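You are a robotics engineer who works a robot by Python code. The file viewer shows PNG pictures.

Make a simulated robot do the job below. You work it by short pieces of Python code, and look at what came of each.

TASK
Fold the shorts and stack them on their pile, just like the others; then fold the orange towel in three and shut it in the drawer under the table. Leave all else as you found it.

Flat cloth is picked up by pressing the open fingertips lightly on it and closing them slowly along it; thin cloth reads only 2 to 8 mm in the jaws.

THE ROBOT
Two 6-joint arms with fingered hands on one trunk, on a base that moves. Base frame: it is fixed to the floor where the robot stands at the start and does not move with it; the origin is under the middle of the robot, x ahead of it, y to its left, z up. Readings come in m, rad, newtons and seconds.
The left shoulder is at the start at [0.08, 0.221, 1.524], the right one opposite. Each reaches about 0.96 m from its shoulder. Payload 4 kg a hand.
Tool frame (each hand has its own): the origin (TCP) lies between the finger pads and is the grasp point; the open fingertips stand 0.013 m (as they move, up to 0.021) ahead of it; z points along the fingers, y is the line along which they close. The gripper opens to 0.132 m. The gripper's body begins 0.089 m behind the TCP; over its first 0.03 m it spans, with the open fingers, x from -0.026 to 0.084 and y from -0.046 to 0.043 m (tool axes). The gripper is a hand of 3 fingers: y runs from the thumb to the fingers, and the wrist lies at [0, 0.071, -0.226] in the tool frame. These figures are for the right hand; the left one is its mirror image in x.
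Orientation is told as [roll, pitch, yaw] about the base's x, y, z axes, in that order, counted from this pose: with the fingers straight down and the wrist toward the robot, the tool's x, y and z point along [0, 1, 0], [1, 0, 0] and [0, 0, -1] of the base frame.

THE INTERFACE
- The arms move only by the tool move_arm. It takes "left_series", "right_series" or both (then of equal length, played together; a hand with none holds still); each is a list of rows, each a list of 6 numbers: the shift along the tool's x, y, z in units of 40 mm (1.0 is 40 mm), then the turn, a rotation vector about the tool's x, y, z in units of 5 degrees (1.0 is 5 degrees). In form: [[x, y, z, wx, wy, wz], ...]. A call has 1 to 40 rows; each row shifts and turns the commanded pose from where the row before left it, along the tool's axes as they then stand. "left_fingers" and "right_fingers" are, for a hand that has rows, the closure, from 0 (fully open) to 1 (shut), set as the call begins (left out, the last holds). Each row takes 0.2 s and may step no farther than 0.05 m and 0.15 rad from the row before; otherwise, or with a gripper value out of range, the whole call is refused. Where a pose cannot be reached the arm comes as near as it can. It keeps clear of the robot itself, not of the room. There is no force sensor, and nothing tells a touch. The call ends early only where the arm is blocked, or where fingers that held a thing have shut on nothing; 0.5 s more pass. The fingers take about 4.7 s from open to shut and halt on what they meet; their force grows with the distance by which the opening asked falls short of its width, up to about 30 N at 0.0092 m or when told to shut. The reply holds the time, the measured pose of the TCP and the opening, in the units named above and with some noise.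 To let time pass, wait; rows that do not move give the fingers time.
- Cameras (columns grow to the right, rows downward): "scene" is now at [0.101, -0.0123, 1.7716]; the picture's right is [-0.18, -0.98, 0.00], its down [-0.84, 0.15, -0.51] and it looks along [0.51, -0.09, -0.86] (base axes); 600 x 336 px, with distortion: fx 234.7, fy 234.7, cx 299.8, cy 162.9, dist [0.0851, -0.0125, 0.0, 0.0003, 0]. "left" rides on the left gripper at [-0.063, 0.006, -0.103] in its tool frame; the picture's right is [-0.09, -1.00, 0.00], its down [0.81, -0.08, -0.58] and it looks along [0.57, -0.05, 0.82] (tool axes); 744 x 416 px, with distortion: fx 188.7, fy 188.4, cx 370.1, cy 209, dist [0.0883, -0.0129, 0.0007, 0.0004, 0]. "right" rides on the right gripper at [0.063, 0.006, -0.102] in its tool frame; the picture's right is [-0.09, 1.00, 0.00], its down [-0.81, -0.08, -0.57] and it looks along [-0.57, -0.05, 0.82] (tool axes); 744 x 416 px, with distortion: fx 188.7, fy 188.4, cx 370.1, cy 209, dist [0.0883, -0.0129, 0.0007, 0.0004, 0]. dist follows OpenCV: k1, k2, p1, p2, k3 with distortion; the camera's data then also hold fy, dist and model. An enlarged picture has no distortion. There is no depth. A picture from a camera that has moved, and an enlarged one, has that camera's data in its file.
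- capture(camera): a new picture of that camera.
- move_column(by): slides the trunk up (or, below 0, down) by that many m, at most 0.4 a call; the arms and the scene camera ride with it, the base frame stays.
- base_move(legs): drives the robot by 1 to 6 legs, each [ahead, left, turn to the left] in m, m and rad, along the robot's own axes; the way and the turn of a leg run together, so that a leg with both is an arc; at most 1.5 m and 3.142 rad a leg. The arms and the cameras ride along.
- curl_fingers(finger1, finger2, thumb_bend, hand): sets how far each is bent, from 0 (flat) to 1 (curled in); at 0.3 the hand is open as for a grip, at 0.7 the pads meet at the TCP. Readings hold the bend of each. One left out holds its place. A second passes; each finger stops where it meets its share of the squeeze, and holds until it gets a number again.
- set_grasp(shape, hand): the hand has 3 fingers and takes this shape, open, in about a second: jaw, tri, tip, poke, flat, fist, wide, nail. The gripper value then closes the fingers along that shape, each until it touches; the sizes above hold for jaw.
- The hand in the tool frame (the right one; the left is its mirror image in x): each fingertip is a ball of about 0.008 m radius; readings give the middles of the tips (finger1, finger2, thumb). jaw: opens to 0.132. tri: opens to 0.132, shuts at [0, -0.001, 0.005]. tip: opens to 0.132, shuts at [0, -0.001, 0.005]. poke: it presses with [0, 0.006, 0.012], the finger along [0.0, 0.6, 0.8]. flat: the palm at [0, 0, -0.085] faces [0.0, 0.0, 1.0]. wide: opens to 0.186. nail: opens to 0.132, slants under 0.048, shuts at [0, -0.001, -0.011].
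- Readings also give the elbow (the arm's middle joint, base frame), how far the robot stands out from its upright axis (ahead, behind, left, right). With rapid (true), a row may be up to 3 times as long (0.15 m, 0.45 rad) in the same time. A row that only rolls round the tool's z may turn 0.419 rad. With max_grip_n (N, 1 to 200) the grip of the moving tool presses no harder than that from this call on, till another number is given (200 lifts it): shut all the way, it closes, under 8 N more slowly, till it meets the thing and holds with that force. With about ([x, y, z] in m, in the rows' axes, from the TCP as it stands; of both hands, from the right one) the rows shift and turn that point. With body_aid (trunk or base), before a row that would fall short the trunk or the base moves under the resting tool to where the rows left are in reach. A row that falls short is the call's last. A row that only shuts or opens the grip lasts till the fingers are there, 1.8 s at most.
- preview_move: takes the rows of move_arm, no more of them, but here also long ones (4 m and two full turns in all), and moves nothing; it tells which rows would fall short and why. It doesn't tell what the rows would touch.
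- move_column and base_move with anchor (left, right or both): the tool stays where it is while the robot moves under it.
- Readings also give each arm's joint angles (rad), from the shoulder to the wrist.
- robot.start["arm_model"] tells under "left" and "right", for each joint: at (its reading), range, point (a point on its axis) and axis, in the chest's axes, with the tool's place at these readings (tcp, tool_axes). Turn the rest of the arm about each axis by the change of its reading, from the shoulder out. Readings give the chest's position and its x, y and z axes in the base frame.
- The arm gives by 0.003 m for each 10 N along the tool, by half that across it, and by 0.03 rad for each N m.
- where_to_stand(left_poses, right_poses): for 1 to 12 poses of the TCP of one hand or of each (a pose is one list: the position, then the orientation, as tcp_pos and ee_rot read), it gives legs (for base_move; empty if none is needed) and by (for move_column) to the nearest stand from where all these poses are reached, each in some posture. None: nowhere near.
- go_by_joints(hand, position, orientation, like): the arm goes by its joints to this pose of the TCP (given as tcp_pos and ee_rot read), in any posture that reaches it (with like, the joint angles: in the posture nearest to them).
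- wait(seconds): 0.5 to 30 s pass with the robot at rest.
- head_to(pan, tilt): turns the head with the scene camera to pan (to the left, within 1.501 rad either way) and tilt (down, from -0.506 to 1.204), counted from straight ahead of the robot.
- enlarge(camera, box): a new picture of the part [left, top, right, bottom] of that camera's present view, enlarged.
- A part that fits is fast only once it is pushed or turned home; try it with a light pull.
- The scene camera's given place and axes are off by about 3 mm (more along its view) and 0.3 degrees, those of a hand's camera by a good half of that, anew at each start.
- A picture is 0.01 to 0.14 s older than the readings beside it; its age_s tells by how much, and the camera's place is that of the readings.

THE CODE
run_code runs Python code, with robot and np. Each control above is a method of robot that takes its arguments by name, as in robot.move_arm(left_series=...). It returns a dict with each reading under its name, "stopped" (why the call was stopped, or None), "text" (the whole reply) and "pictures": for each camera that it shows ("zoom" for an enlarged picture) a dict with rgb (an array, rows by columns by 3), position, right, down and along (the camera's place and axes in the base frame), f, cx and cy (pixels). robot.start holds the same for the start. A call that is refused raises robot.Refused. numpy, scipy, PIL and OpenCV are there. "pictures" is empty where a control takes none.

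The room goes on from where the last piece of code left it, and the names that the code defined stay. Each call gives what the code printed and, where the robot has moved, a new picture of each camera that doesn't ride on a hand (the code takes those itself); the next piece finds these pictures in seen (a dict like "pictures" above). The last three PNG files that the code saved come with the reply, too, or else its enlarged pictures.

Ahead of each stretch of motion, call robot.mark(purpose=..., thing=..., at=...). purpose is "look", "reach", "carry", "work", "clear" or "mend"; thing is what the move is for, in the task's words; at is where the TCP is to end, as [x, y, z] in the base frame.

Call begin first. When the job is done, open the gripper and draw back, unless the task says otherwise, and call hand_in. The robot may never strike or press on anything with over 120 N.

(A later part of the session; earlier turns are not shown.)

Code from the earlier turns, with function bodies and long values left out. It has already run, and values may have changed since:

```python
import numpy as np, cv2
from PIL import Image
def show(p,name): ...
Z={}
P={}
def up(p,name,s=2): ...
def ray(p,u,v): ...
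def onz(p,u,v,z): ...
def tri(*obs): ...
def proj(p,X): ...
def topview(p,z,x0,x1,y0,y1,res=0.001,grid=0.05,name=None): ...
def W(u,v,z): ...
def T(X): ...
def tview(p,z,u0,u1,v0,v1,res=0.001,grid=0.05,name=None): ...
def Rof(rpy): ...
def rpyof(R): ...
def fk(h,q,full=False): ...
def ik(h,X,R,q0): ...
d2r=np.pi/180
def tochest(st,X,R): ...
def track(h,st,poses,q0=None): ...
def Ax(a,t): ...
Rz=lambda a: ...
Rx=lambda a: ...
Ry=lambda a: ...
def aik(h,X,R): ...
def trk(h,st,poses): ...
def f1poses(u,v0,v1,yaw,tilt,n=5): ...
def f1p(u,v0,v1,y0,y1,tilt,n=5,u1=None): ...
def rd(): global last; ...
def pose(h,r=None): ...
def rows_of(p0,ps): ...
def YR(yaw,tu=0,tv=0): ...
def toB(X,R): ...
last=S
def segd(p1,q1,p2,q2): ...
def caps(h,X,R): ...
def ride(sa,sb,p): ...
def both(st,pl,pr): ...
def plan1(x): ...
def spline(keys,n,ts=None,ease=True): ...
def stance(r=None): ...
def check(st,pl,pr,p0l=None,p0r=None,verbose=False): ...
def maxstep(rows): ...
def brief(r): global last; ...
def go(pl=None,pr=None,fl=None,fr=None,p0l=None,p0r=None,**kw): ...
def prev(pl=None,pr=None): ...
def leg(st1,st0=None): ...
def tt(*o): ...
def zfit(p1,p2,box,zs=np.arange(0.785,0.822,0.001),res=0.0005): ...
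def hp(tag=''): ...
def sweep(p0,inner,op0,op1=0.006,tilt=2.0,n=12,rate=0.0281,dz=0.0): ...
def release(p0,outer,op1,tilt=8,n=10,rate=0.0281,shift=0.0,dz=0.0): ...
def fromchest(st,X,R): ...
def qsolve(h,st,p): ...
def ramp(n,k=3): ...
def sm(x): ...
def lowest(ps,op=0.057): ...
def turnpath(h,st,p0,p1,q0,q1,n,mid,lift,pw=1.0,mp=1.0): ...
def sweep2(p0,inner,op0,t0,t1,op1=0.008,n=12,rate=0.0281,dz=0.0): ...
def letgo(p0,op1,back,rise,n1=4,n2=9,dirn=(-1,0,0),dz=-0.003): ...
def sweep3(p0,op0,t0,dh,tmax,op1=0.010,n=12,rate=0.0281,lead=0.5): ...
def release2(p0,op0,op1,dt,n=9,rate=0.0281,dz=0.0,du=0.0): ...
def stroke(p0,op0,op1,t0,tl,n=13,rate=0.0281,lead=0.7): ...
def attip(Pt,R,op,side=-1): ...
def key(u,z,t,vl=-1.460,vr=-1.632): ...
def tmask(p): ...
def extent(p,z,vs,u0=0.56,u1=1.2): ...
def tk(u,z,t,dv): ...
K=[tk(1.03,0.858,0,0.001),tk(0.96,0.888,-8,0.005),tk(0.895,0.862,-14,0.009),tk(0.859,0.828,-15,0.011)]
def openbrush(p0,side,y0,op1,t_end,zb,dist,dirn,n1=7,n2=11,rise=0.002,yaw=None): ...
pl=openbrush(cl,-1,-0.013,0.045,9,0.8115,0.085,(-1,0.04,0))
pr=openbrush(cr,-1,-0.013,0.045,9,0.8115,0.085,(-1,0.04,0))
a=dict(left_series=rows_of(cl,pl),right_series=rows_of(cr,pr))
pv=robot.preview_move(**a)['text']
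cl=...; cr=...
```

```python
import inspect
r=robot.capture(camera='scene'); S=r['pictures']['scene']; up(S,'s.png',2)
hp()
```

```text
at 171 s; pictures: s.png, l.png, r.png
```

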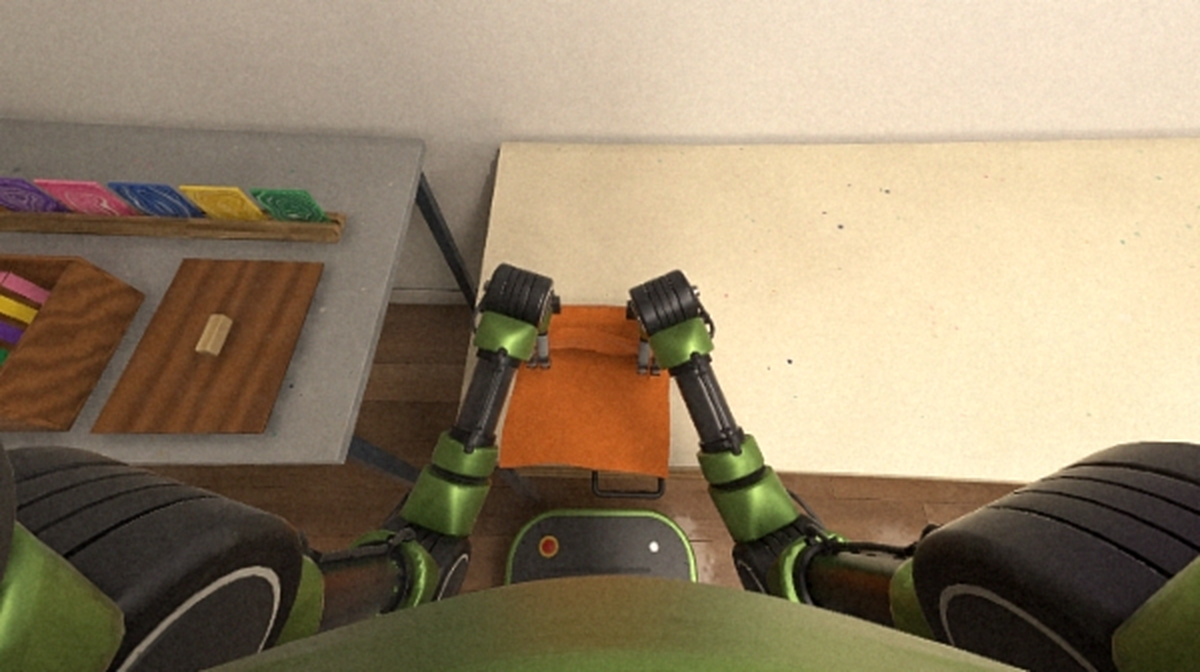

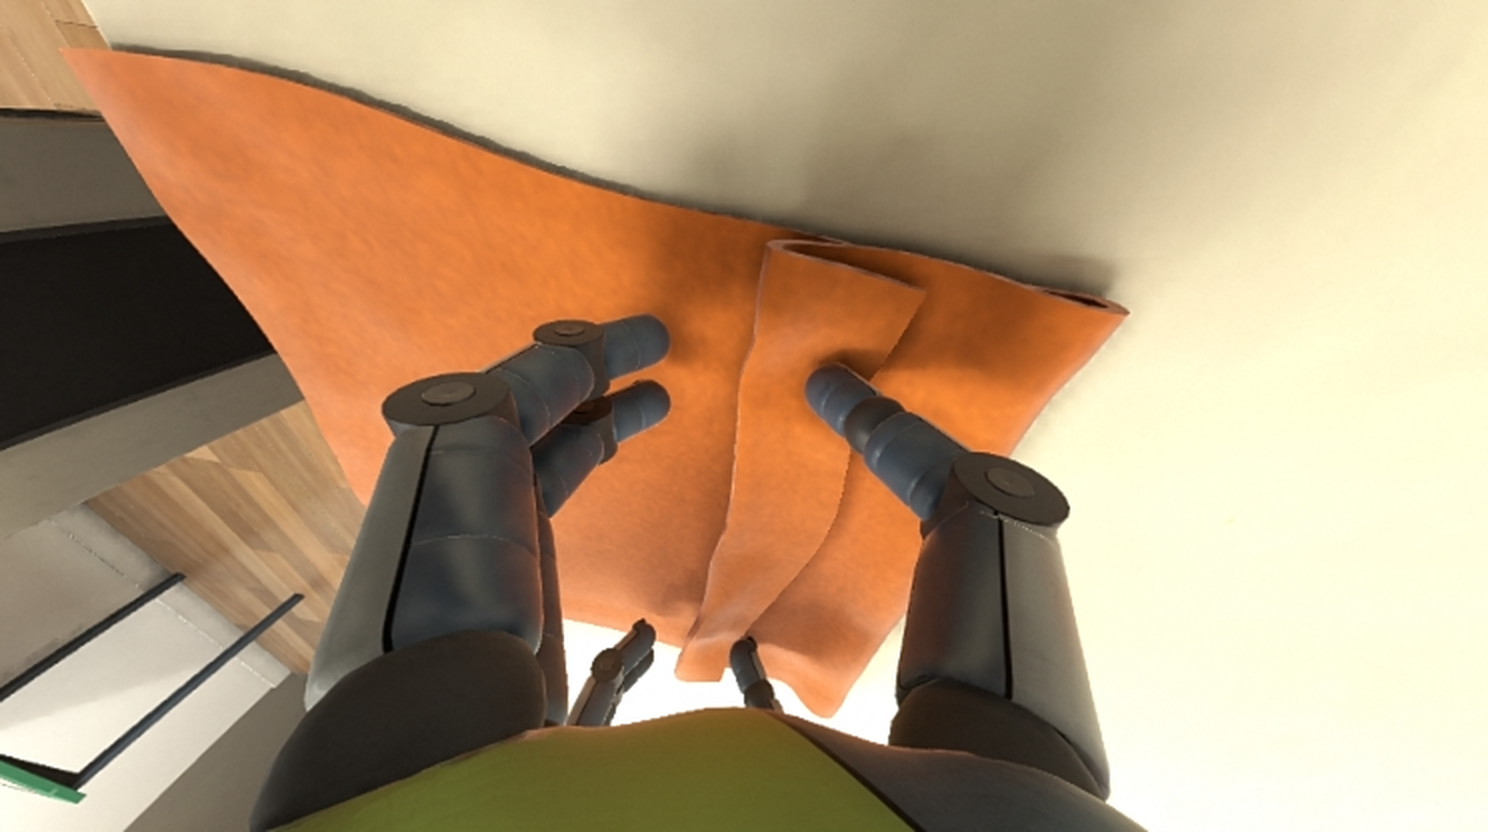

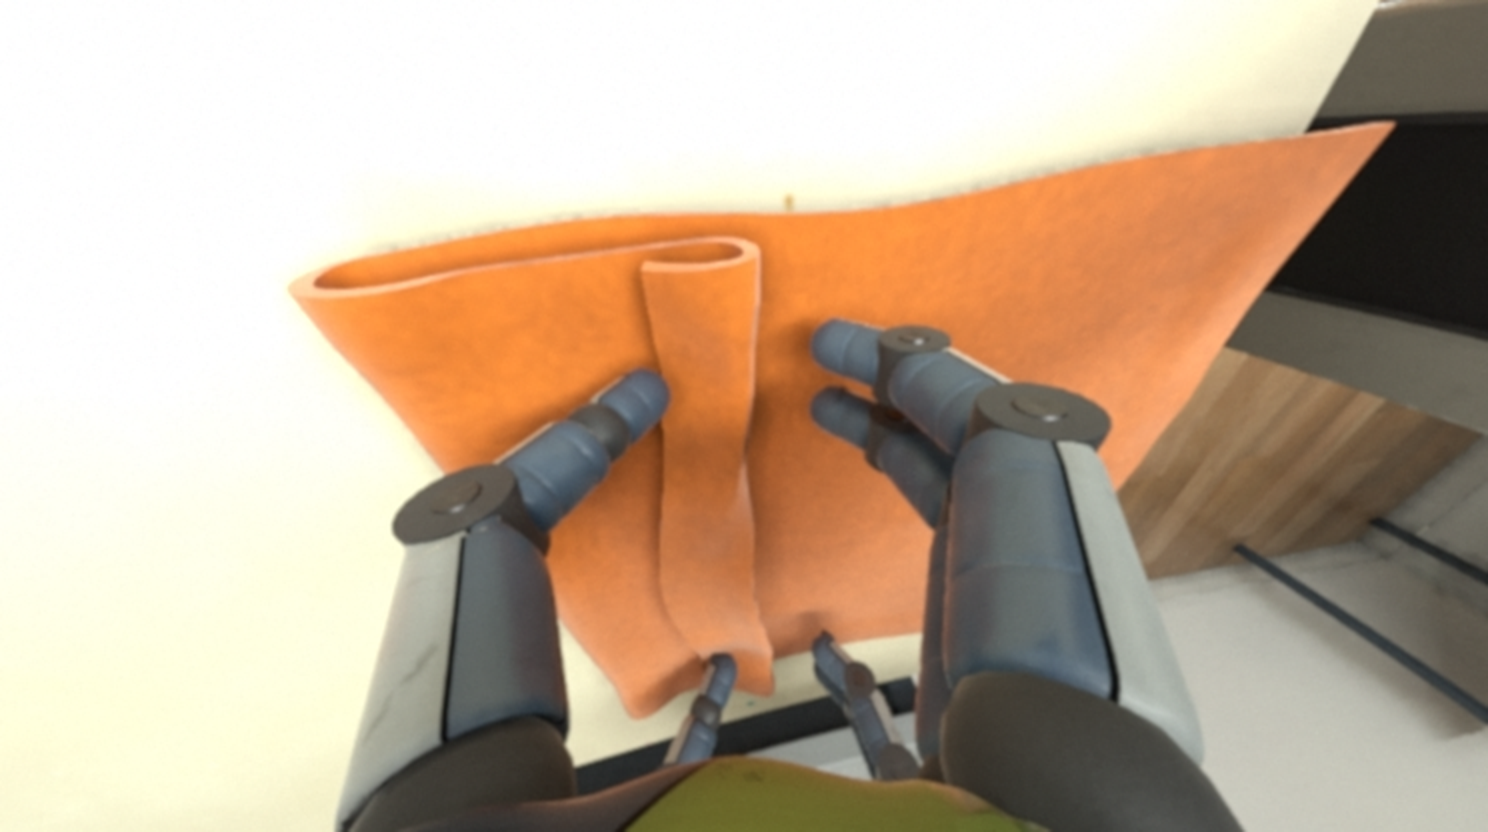

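```python
L_,R_=P['left'],P['right']
def oz(p,u,v,z): return np.round(T(onz(p,u/2,v/2,z)),4)
print('L crease corner',oz(L_,768,245,0.812),'tail corner',oz(L_,925,292,0.811),'apex',oz(L_,1128,313,0.806),'near',oz(L_,62,48,0.80))
print('R crease corner',oz(R_,758,250,0.812),'tail corner',oz(R_,643,265,0.811),'apex',oz(R_,293,290,0.806),'near',oz(R_,1395,122,0.80))
print('tri L crease',tt((L_,768/2,245/2),(R_,772/2,693/2)),'R crease',tt((L_,677/2,675/2),(R_,758/2,250/2)),'R tail',tt((L_,724/2,679/2),(R_,643/2,265/2)))
a=tview(L_,0.811,0.5,0.9,-0.34,0.02,res=0.0006,grid=0.02);b=tview(R_,0.811,0.5,0.9,-0.34,0.02,res=0.0006,grid=0.02)
Image.fromarray(np.hstack([a,b])).save('tv.png')
r=robot.enlarge(camera='scene',box=[235,140,355,255]);Z['s']=r['pictures']['zoom']
tview(Z['s'],0.803,0.48,0.92,-0.36,0.08,res=0.0006,grid=0.02,name='tv2.png');print(extent(Z['s'],0.803,[-0.03,-0.06,-0.1,-0.16,-0.22,-0.26,-0.29],0.48,0.95))
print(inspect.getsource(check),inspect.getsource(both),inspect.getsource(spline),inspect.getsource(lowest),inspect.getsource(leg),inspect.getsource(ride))
```

```text
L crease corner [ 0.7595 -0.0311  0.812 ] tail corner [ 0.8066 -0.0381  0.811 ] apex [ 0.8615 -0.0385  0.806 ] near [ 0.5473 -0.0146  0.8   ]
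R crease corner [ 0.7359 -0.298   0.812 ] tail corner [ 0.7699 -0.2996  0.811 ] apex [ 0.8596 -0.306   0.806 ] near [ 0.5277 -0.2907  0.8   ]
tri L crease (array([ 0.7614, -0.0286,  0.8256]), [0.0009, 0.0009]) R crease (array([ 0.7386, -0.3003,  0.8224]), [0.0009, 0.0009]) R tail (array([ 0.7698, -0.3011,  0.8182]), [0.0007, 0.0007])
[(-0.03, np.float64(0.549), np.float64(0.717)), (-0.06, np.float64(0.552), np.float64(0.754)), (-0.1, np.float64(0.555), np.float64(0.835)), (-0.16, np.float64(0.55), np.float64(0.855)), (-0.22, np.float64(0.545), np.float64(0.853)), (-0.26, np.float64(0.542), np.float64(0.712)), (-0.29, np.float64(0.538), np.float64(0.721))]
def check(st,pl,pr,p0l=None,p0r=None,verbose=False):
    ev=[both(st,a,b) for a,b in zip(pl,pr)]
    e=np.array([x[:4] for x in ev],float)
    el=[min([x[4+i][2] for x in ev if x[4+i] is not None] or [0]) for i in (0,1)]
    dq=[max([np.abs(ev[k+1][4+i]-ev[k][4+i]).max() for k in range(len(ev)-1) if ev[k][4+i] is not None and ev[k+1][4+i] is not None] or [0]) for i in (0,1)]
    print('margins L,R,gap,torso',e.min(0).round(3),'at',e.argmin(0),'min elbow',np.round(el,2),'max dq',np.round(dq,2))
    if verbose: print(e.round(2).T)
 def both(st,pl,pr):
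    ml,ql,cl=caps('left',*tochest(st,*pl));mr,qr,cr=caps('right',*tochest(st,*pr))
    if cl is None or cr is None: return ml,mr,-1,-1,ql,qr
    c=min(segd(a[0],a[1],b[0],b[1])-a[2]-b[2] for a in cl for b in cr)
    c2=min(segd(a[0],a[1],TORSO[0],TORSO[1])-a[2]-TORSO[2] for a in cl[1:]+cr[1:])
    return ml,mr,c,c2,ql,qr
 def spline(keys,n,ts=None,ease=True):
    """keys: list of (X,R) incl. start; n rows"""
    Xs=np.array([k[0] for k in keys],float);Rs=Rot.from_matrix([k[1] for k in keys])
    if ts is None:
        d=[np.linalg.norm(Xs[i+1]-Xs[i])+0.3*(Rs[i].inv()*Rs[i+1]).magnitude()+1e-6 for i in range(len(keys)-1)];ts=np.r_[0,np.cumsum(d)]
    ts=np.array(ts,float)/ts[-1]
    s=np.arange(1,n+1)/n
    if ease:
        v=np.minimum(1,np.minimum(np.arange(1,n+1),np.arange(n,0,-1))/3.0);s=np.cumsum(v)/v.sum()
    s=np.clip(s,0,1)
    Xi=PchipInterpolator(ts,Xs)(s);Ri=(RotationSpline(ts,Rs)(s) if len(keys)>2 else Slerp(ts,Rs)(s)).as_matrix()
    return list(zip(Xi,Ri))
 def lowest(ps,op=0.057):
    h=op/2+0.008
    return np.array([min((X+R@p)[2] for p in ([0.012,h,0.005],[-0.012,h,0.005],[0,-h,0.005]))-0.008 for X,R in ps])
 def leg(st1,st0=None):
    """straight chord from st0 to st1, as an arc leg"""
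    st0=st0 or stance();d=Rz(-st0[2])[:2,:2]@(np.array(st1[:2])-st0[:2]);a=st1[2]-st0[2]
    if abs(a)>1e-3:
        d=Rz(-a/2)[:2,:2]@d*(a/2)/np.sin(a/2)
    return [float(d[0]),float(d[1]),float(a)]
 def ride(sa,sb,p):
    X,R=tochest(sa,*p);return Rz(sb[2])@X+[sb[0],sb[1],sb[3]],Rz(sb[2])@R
at 171 s; pictures: tv.png, tv2.png
```

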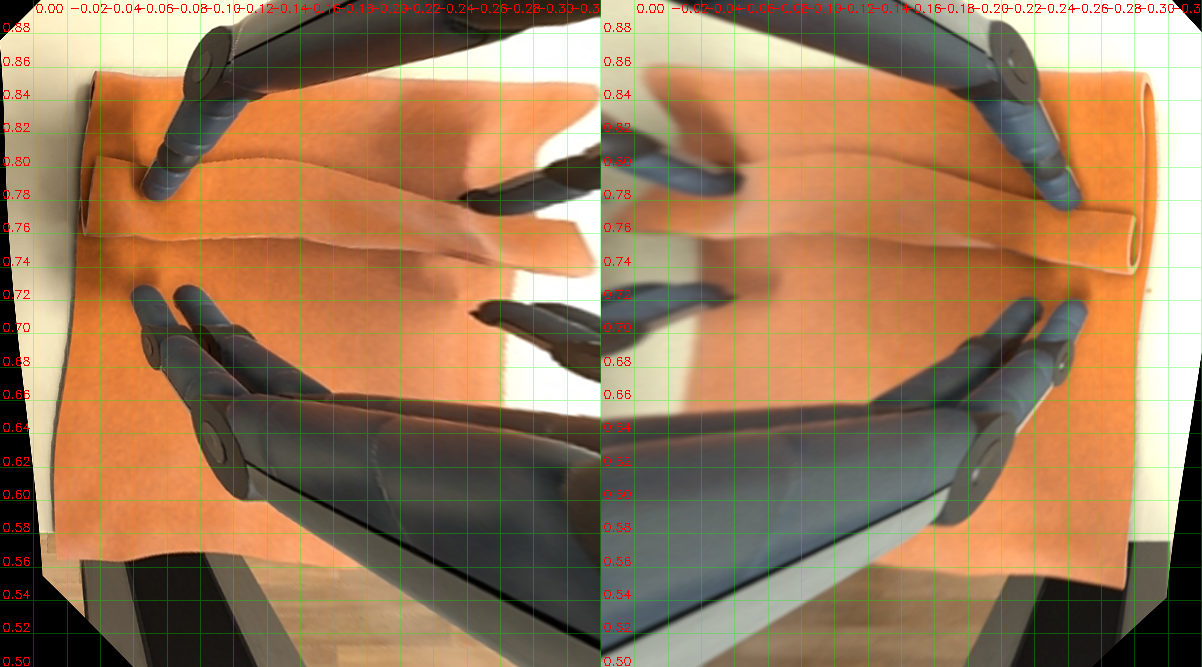

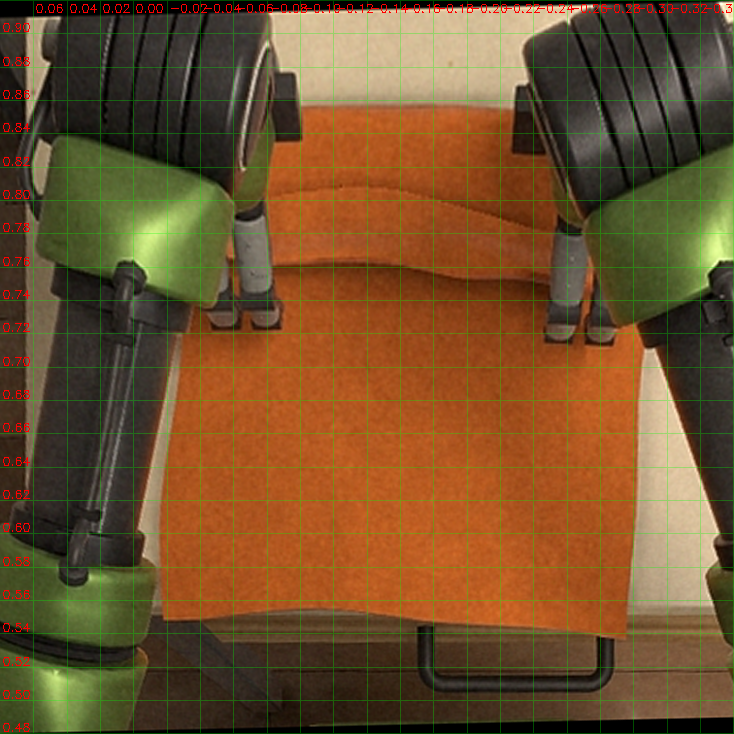

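```python
def two_tip(Pt,zf,op,yaw):
    """pose with thumb centre at Pt and finger centres at height zf, fingers toward the robot"""
    h=op/2+0.008
    t=np.arcsin((zf-Pt[2]+0.001)/(2*h))
    R=YR(yaw)@Rx(-t)
    return (np.array(Pt)-R@[0,-h,0.004],R)
def tips(p,op):
    X,R=p;h=op/2+0.008
    return np.round([X+R@[0,h,0.005],X+R@[0,-h,0.004]],4)
PtL=np.array([0.829,-0.074,0.8135]);PtR=np.array([0.804,-0.260,0.8135])
gl=two_tip(PtL,0.819,0.02,-179);gr=two_tip(PtR,0.819,0.02,177)
print(tips(gl,0.02),tips(gr,0.02),tips(cl,0.044),tips(cr,0.044))
def arc(c,g):
    return spline([c,(c[0]+[0.004,0,0.02],c[1]),(g[0]+[-0.004,0,0.024],g[1]),g],10,ts=[0,1,2.2,3.4])
pl,pr=arc(cl,gl),arc(cr,gr)
check(stance(),pl,pr);print(lowest(pl,0.03).round(3))
robot.mark(purpose='mend',thing='orange towel',at=list(W(*gl[0])))
go(pl,pr,0.84,0.84,p0l=cl,p0r=cr);cl,cr=pl[-1],pr[-1]
hp()
```

```text
[[ 0.7934 -0.0746  0.819 ]
 [ 0.829  -0.074   0.8135]] [[ 0.7685 -0.2581  0.819 ]
 [ 0.804  -0.26    0.8135]] [[ 0.7277 -0.0714  0.83  ]
 [ 0.7871 -0.0704  0.8216]] [[ 0.7197 -0.2602  0.83  ]
 [ 0.7791 -0.2633  0.8216]]
margins L,R,gap,torso [0.129 0.275 0.074 0.064] at [6 5 9 0] min elbow [1.77 1.83] max dq [0.07 0.05]
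[0.818 0.826 0.833 0.833 0.831 0.828 0.823 0.815 0.807 0.804]
t 173.2 stopped None stance [ 0.312 -0.189  1.176  1.36 ]
  left [ 0.8117 -0.0744  0.8221] [   0.2  -10.3 -179.2] open 0.0214 bend [0.63, 0.64, 0.63] tips [[-0.0122, 0.0193, 0.0048], [0.0121, 0.0175, 0.005], [0.0004, -0.0199, 0.0042]]
  right [ 0.7869 -0.2595  0.8224] [  0.  -10.3 176.9] open 0.0216 bend [0.64, 0.64, 0.63] tips [[0.0118, 0.0179, 0.0042], [-0.0126, 0.0196, 0.0053], [0.0004, -0.0186, 0.0032]]
at 173 s; pictures: scene, l.png, r.png
```

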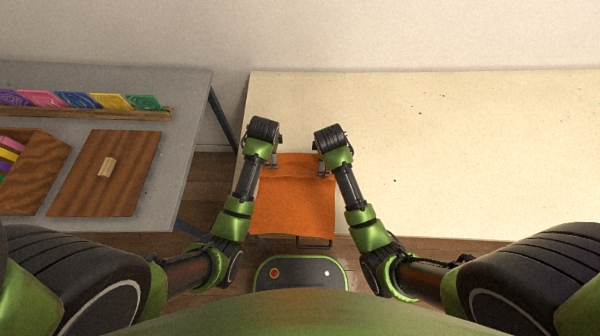

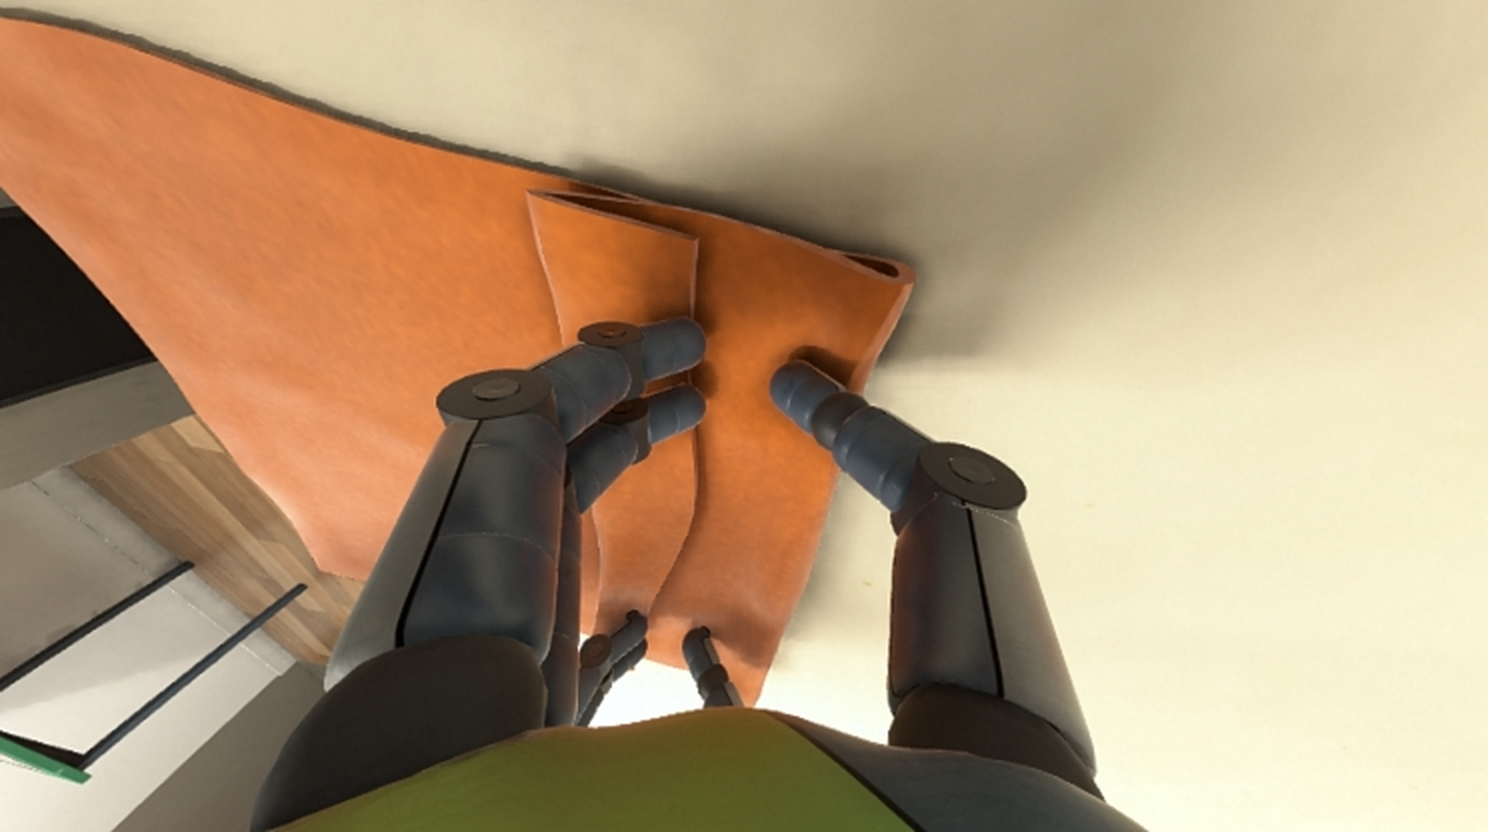

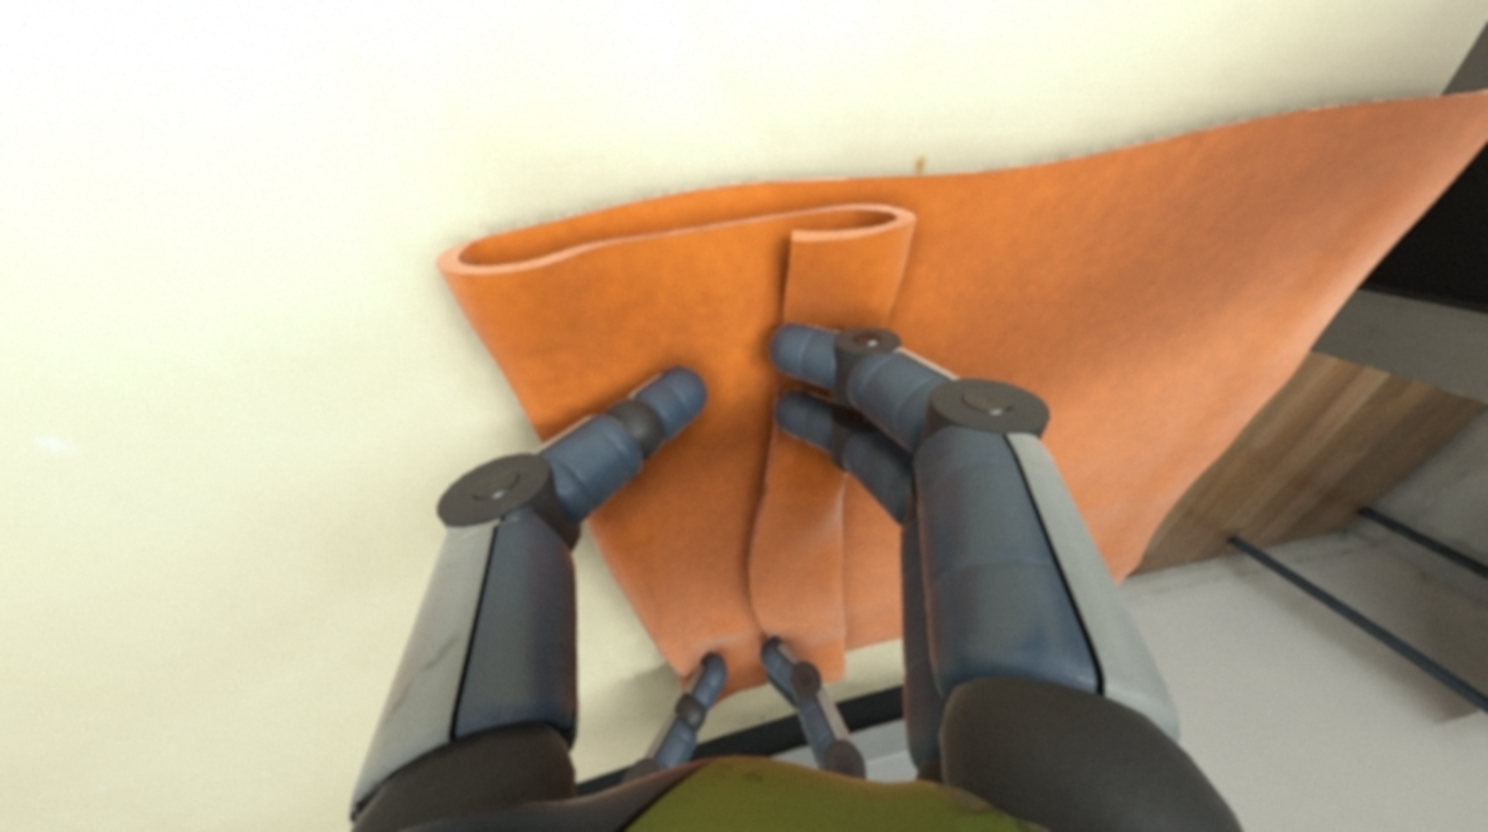

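```python
def pinstroke(Pt,op0,op1,zf0,zf1,yaw,n,rate=0.0281,lead=0.7):
    return [two_tip(Pt,zf0+(zf1-zf0)*i/n,min(op0+rate*0.2*(i+lead),op1),yaw) for i in range(1,n+1)]
pl=pinstroke(PtL,0.021,0.066,0.819,0.8185,-179,8);pr=pinstroke(PtR,0.021,0.066,0.819,0.8185,177,8)
check(stance(),pl,pr)
robot.mark(purpose='mend',thing='orange towel',at=list(W(*pl[-1][0])))
go(pl,pr,0.5,0.5,p0l=cl,p0r=cr);cl,cr=pl[-1],pr[-1]
hp()
```

```text
margins L,R,gap,torso [0.148 0.305 0.071 0.062] at [0 0 7 7] min elbow [1.81 1.86] max dq [0.02 0.02]
t 175.4 stopped None stance [ 0.312 -0.189  1.176  1.36 ]
  left [ 0.7882 -0.0752  0.8218] [   0.1   -4.1 -179.1] open 0.0246 bend [0.63, 0.62, 0.63] tips [[-0.0114, 0.0195, 0.0047], [0.0122, 0.0208, 0.0047], [-0.0002, -0.018, 0.0028]]
  right [ 0.7623 -0.2581  0.8204] [ -0.1  -4.5 177. ] open 0.0253 bend [0.67, 0.67, 0.61] tips [[0.0121, 0.015, 0.0039], [-0.012, 0.0142, 0.003], [-0.0001, -0.0208, 0.0022]]
at 176 s; pictures: scene, l.png, r.png
```

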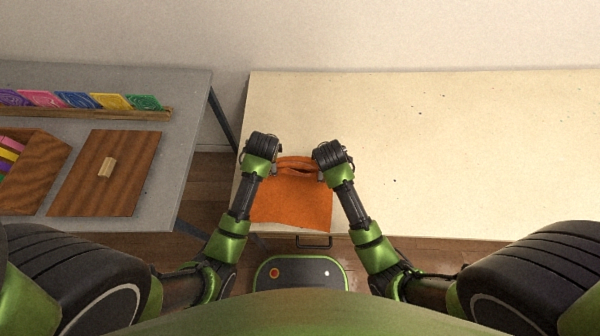

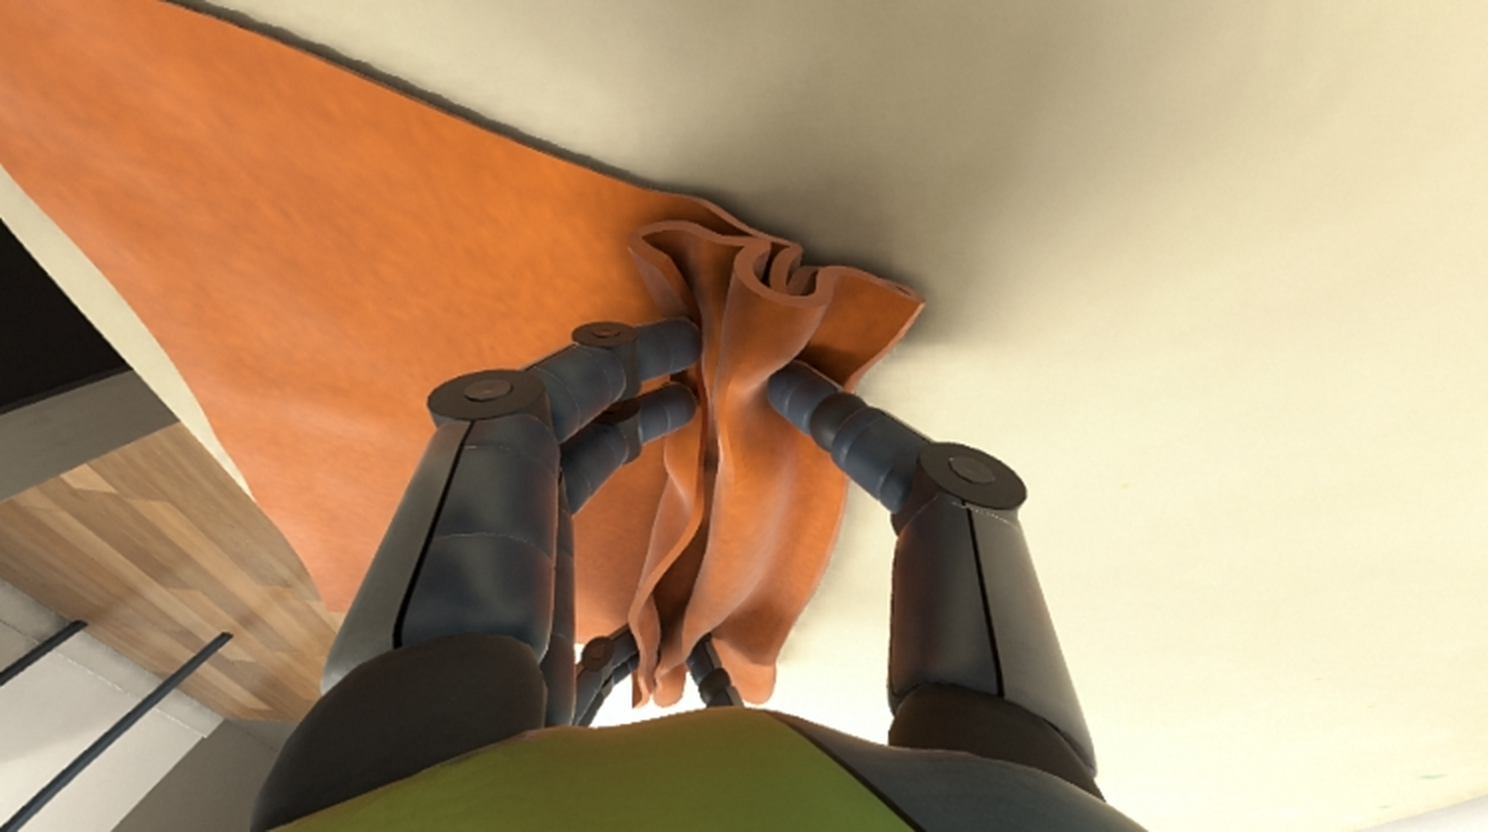

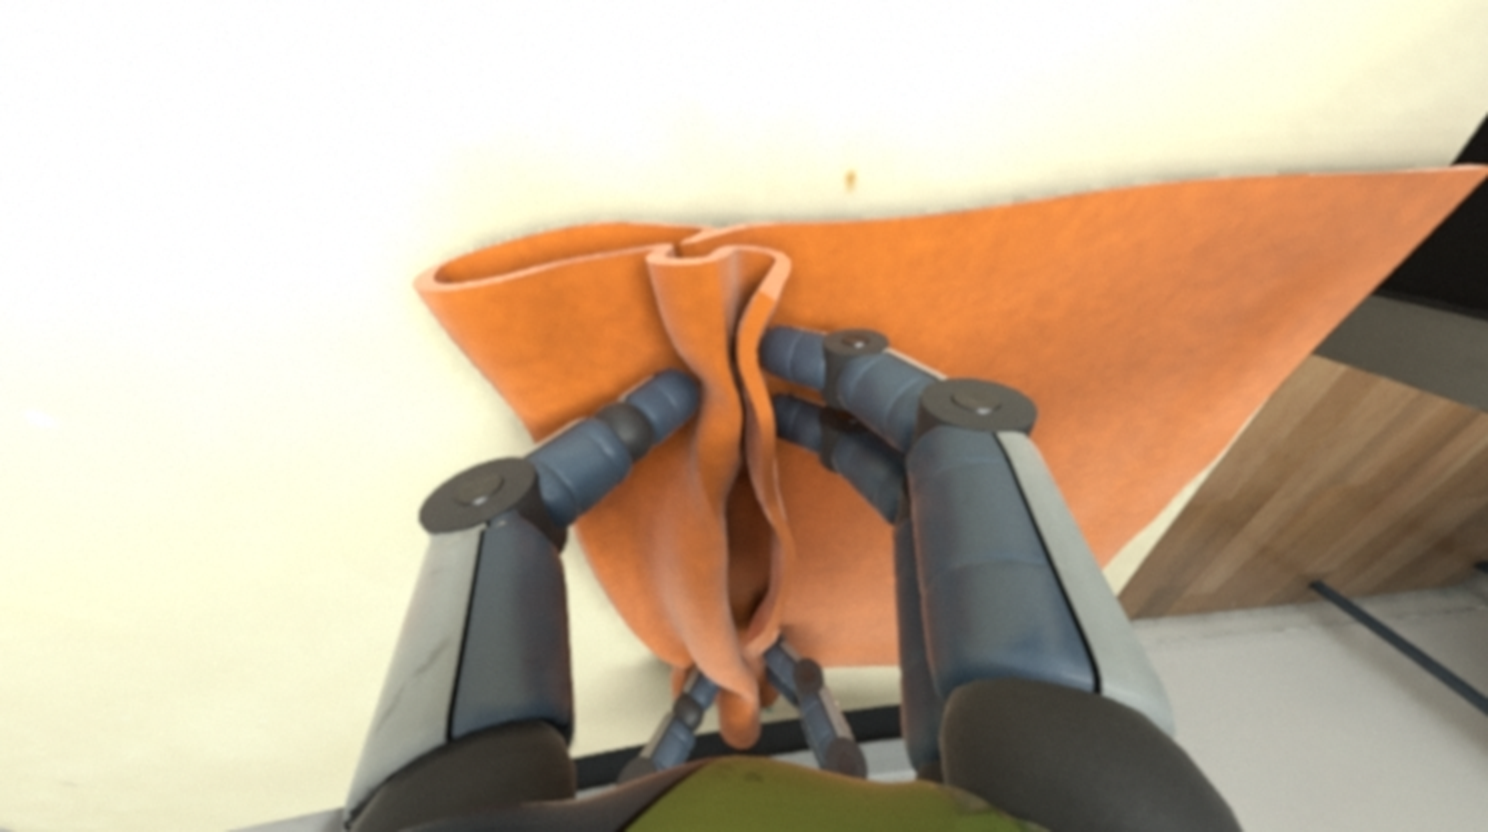

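```python
print(last['text'])
r=robot.enlarge(camera='scene',box=[235,140,355,255]);Z['s']=r['pictures']['zoom']
tview(Z['s'],0.803,0.48,0.92,-0.36,0.08,res=0.0006,grid=0.02,name='tv2.png');print(extent(Z['s'],0.803,[-0.03,-0.06,-0.1,-0.16,-0.22,-0.26,-0.29],0.48,0.95))
for c,b in (('left',[290,80,480,230]),('right',[190,90,420,240])):
    Z[c]=robot.enlarge(camera=c,box=b)['pictures']['zoom'];up(Z[c],c+'z.png',1)
```

```text
t: 175.4
left_tcp_pos: [0.7888, 0.069, 0.8218]
left_ee_rot: [0.002, -0.072, -2.944]
left_opening: 0.0246
left_shape: jaw
left_bend: [0.63, 0.62, 0.63]
left_fingertips: [[-0.0114, 0.0195, 0.0047], [0.0122, 0.0208, 0.0047], [-0.0002, -0.018, 0.0028]]
left_joint angles: [-0.326, -0.031, 0.0, 1.913, -0.194, -1.283, -2.822]
left_elbow: [0.399, 0.1, 0.984]
right_tcp_pos: [0.7965, -0.1156, 0.8204]
right_ee_rot: [-0.002, -0.079, -3.012]
right_opening: 0.0253
right_shape: jaw
right_bend: [0.67, 0.67, 0.61]
right_fingertips: [[0.0121, 0.015, 0.0039], [-0.012, 0.0142, 0.003], [-0.0001, -0.0208, 0.0022]]
right_joint angles: [-0.431, -0.073, 0.0, 1.953, -0.293, -1.33, -2.646]
right_elbow: [0.471, -0.323, 0.983]
left joints allow a turn about the tool's z of: [0.175, -1.396]
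right joints allow a turn about the tool's z of: [1.222, -0.175]
trunk travel left (down, up): [-0.613, 0.227]
robot x, y, heading: [0.3423, -0.1322, 0.198]
stands out: [0.55, 0.29, 0.31, 0.32]
chest position: [0.3411, -0.1288, 1.3601]
chest axes: [[0.9795, 0.2015, -0.0012], [-0.2015, 0.9795, 0.0], [0.0012, 0.0002, 1.0]]
head pan, tilt: [0.002, 1.1]
[(-0.03, np.float64(0.584), np.float64(0.711)), (-0.06, np.float64(0.585), np.float64(0.747)), (-0.1, np.float64(0.585), np.float64(0.833)), (-0.16, np.float64(0.575), np.float64(0.841)), (-0.22, np.float64(0.567), np.float64(0.834)), (-0.26, np.float64(0.56), np.float64(0.728)), (-0.29, np.float64(0.613), np.float64(0.709))]
at 176 s; pictures: tv2.png, leftz.png, rightz.png
```

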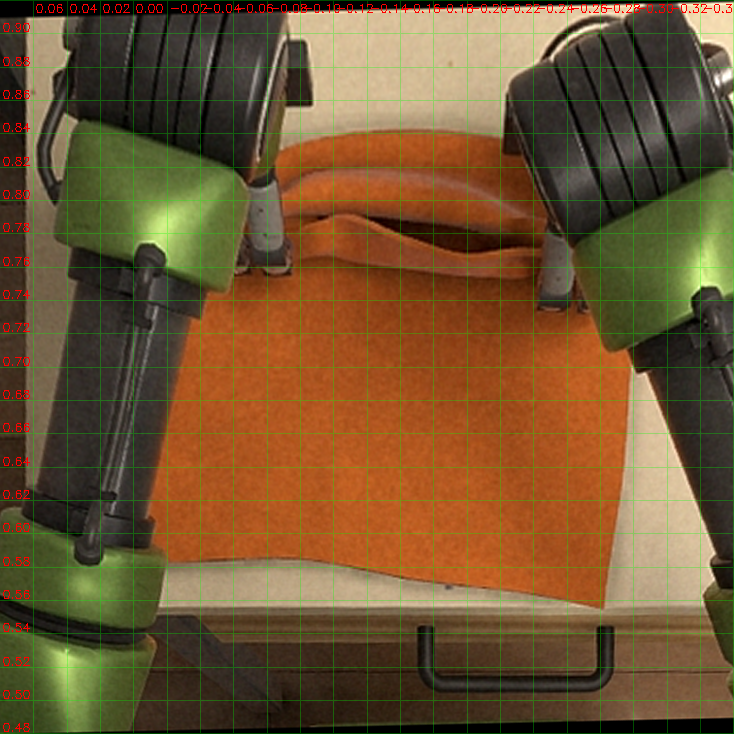

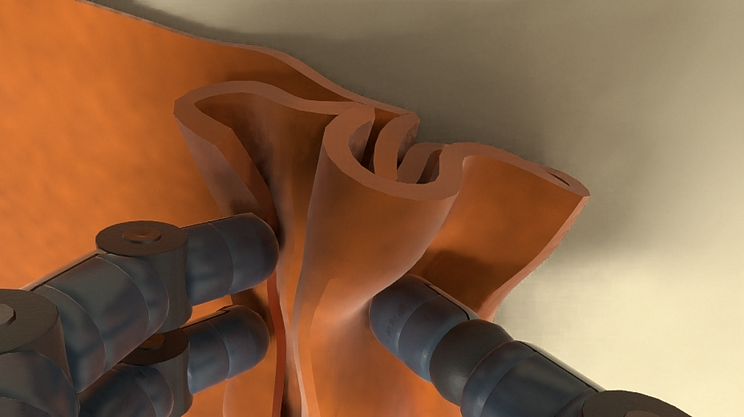

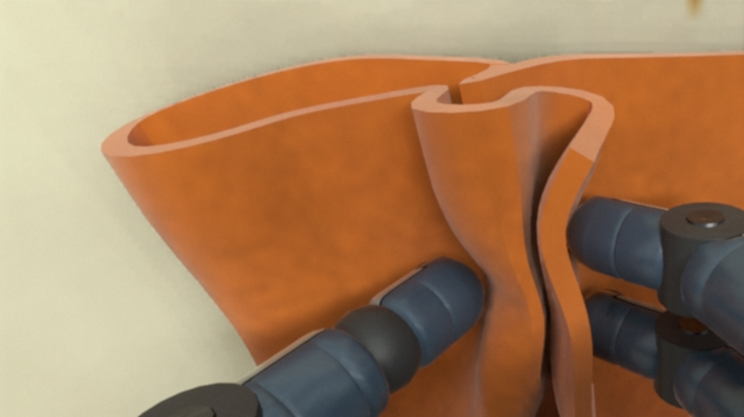

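```python
r=brief(robot.wait(seconds=0.5));hp()
```

```text
t 176.1 stopped None stance [ 0.312 -0.189  1.176  1.36 ]
  left [ 0.788  -0.0752  0.8219] [   0.1   -4.  -179.1] open 0.0237 bend [0.63, 0.62, 0.64] tips [[-0.0114, 0.0195, 0.0047], [0.0122, 0.0208, 0.0047], [-0.0006, -0.0176, 0.0031]]
  right [ 0.7621 -0.2582  0.8207] [ -0.1  -4.4 177. ] open 0.0225 bend [0.66, 0.67, 0.61] tips [[0.0121, 0.0147, 0.0053], [-0.0126, 0.0139, 0.0053], [0.0001, -0.0223, 0.003]]
at 176 s; pictures: scene, l.png, r.png
```

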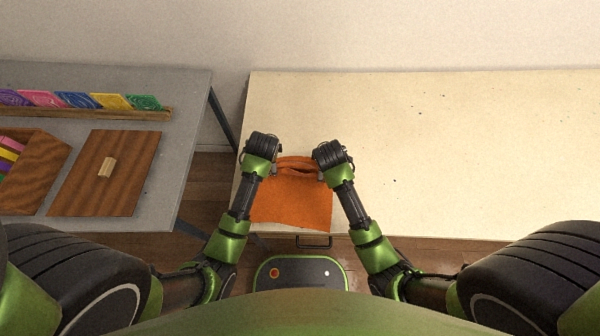

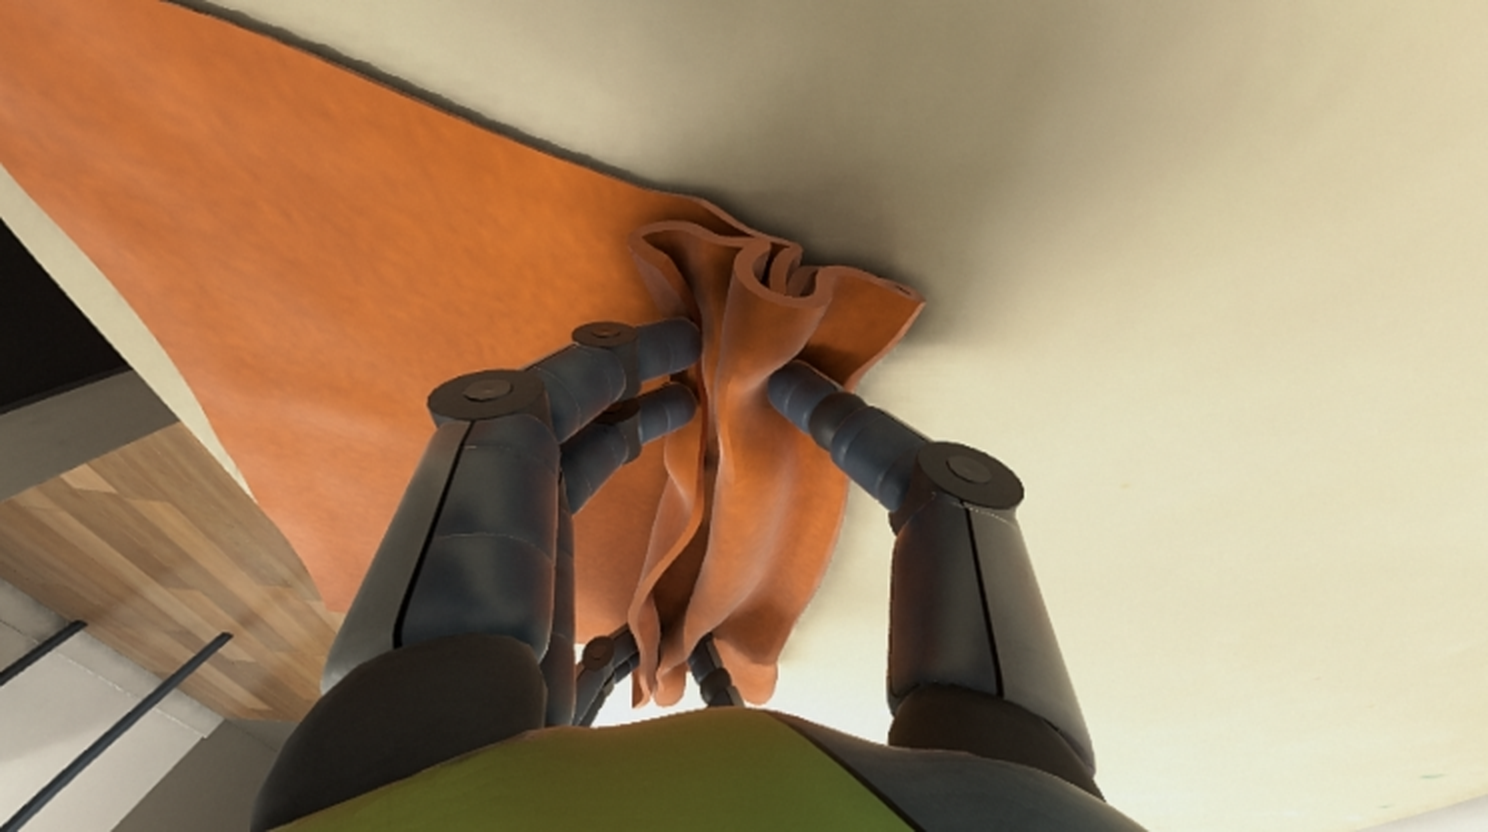

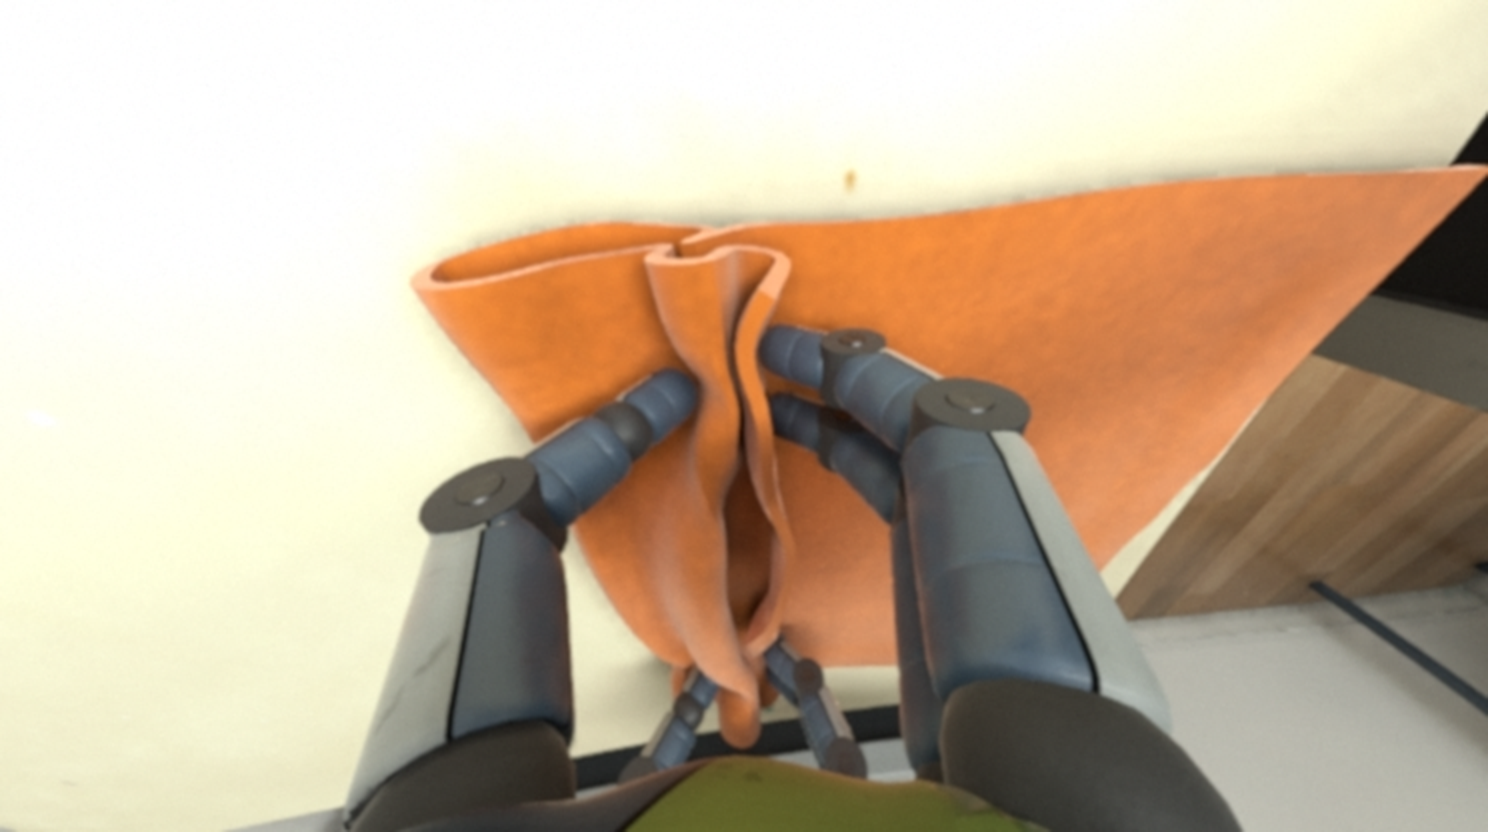

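```python
def rise(c,dz,n,m): return [(c[0]+[0,0,dz*min(1,i/m)],c[1]) for i in range(1,n+1)]
pl,pr=rise(cl,0.0035,6,2),rise(cr,0.0045,6,2)
print(tips(pl[-1],0.023),tips(pr[-1],0.023))
robot.mark(purpose='mend',thing='orange towel',at=list(W(*pl[-1][0])))
go(pl,pr,0.55,0.55,p0l=cl,p0r=cr);cl,cr=pl[-1],pr[-1]
hp()
```

```text
[[ 0.7686 -0.0751  0.8204]
 [ 0.8076 -0.0744  0.8186]] [[ 0.7437 -0.2568  0.8214]
 [ 0.7826 -0.2589  0.8196]]
t 177.8 stopped None stance [ 0.313 -0.189  1.176  1.36 ]
  left [ 0.7879 -0.0752  0.8237] [   0.    -4.2 -179.1] open 0.0386 bend [0.6, 0.61, 0.59] tips [[-0.012, 0.0241, 0.0042], [0.0116, 0.0227, 0.0034], [-0.0011, -0.0239, 0.0021]]
  right [ 0.7625 -0.2582  0.8242] [ -0.1  -4.5 177. ] open 0.0428 bend [0.58, 0.59, 0.56] tips [[0.012, 0.0272, 0.0047], [-0.0125, 0.0269, 0.0042], [0.0004, -0.0289, 0.0033]]
at 178 s; pictures: scene, l.png, r.png
```

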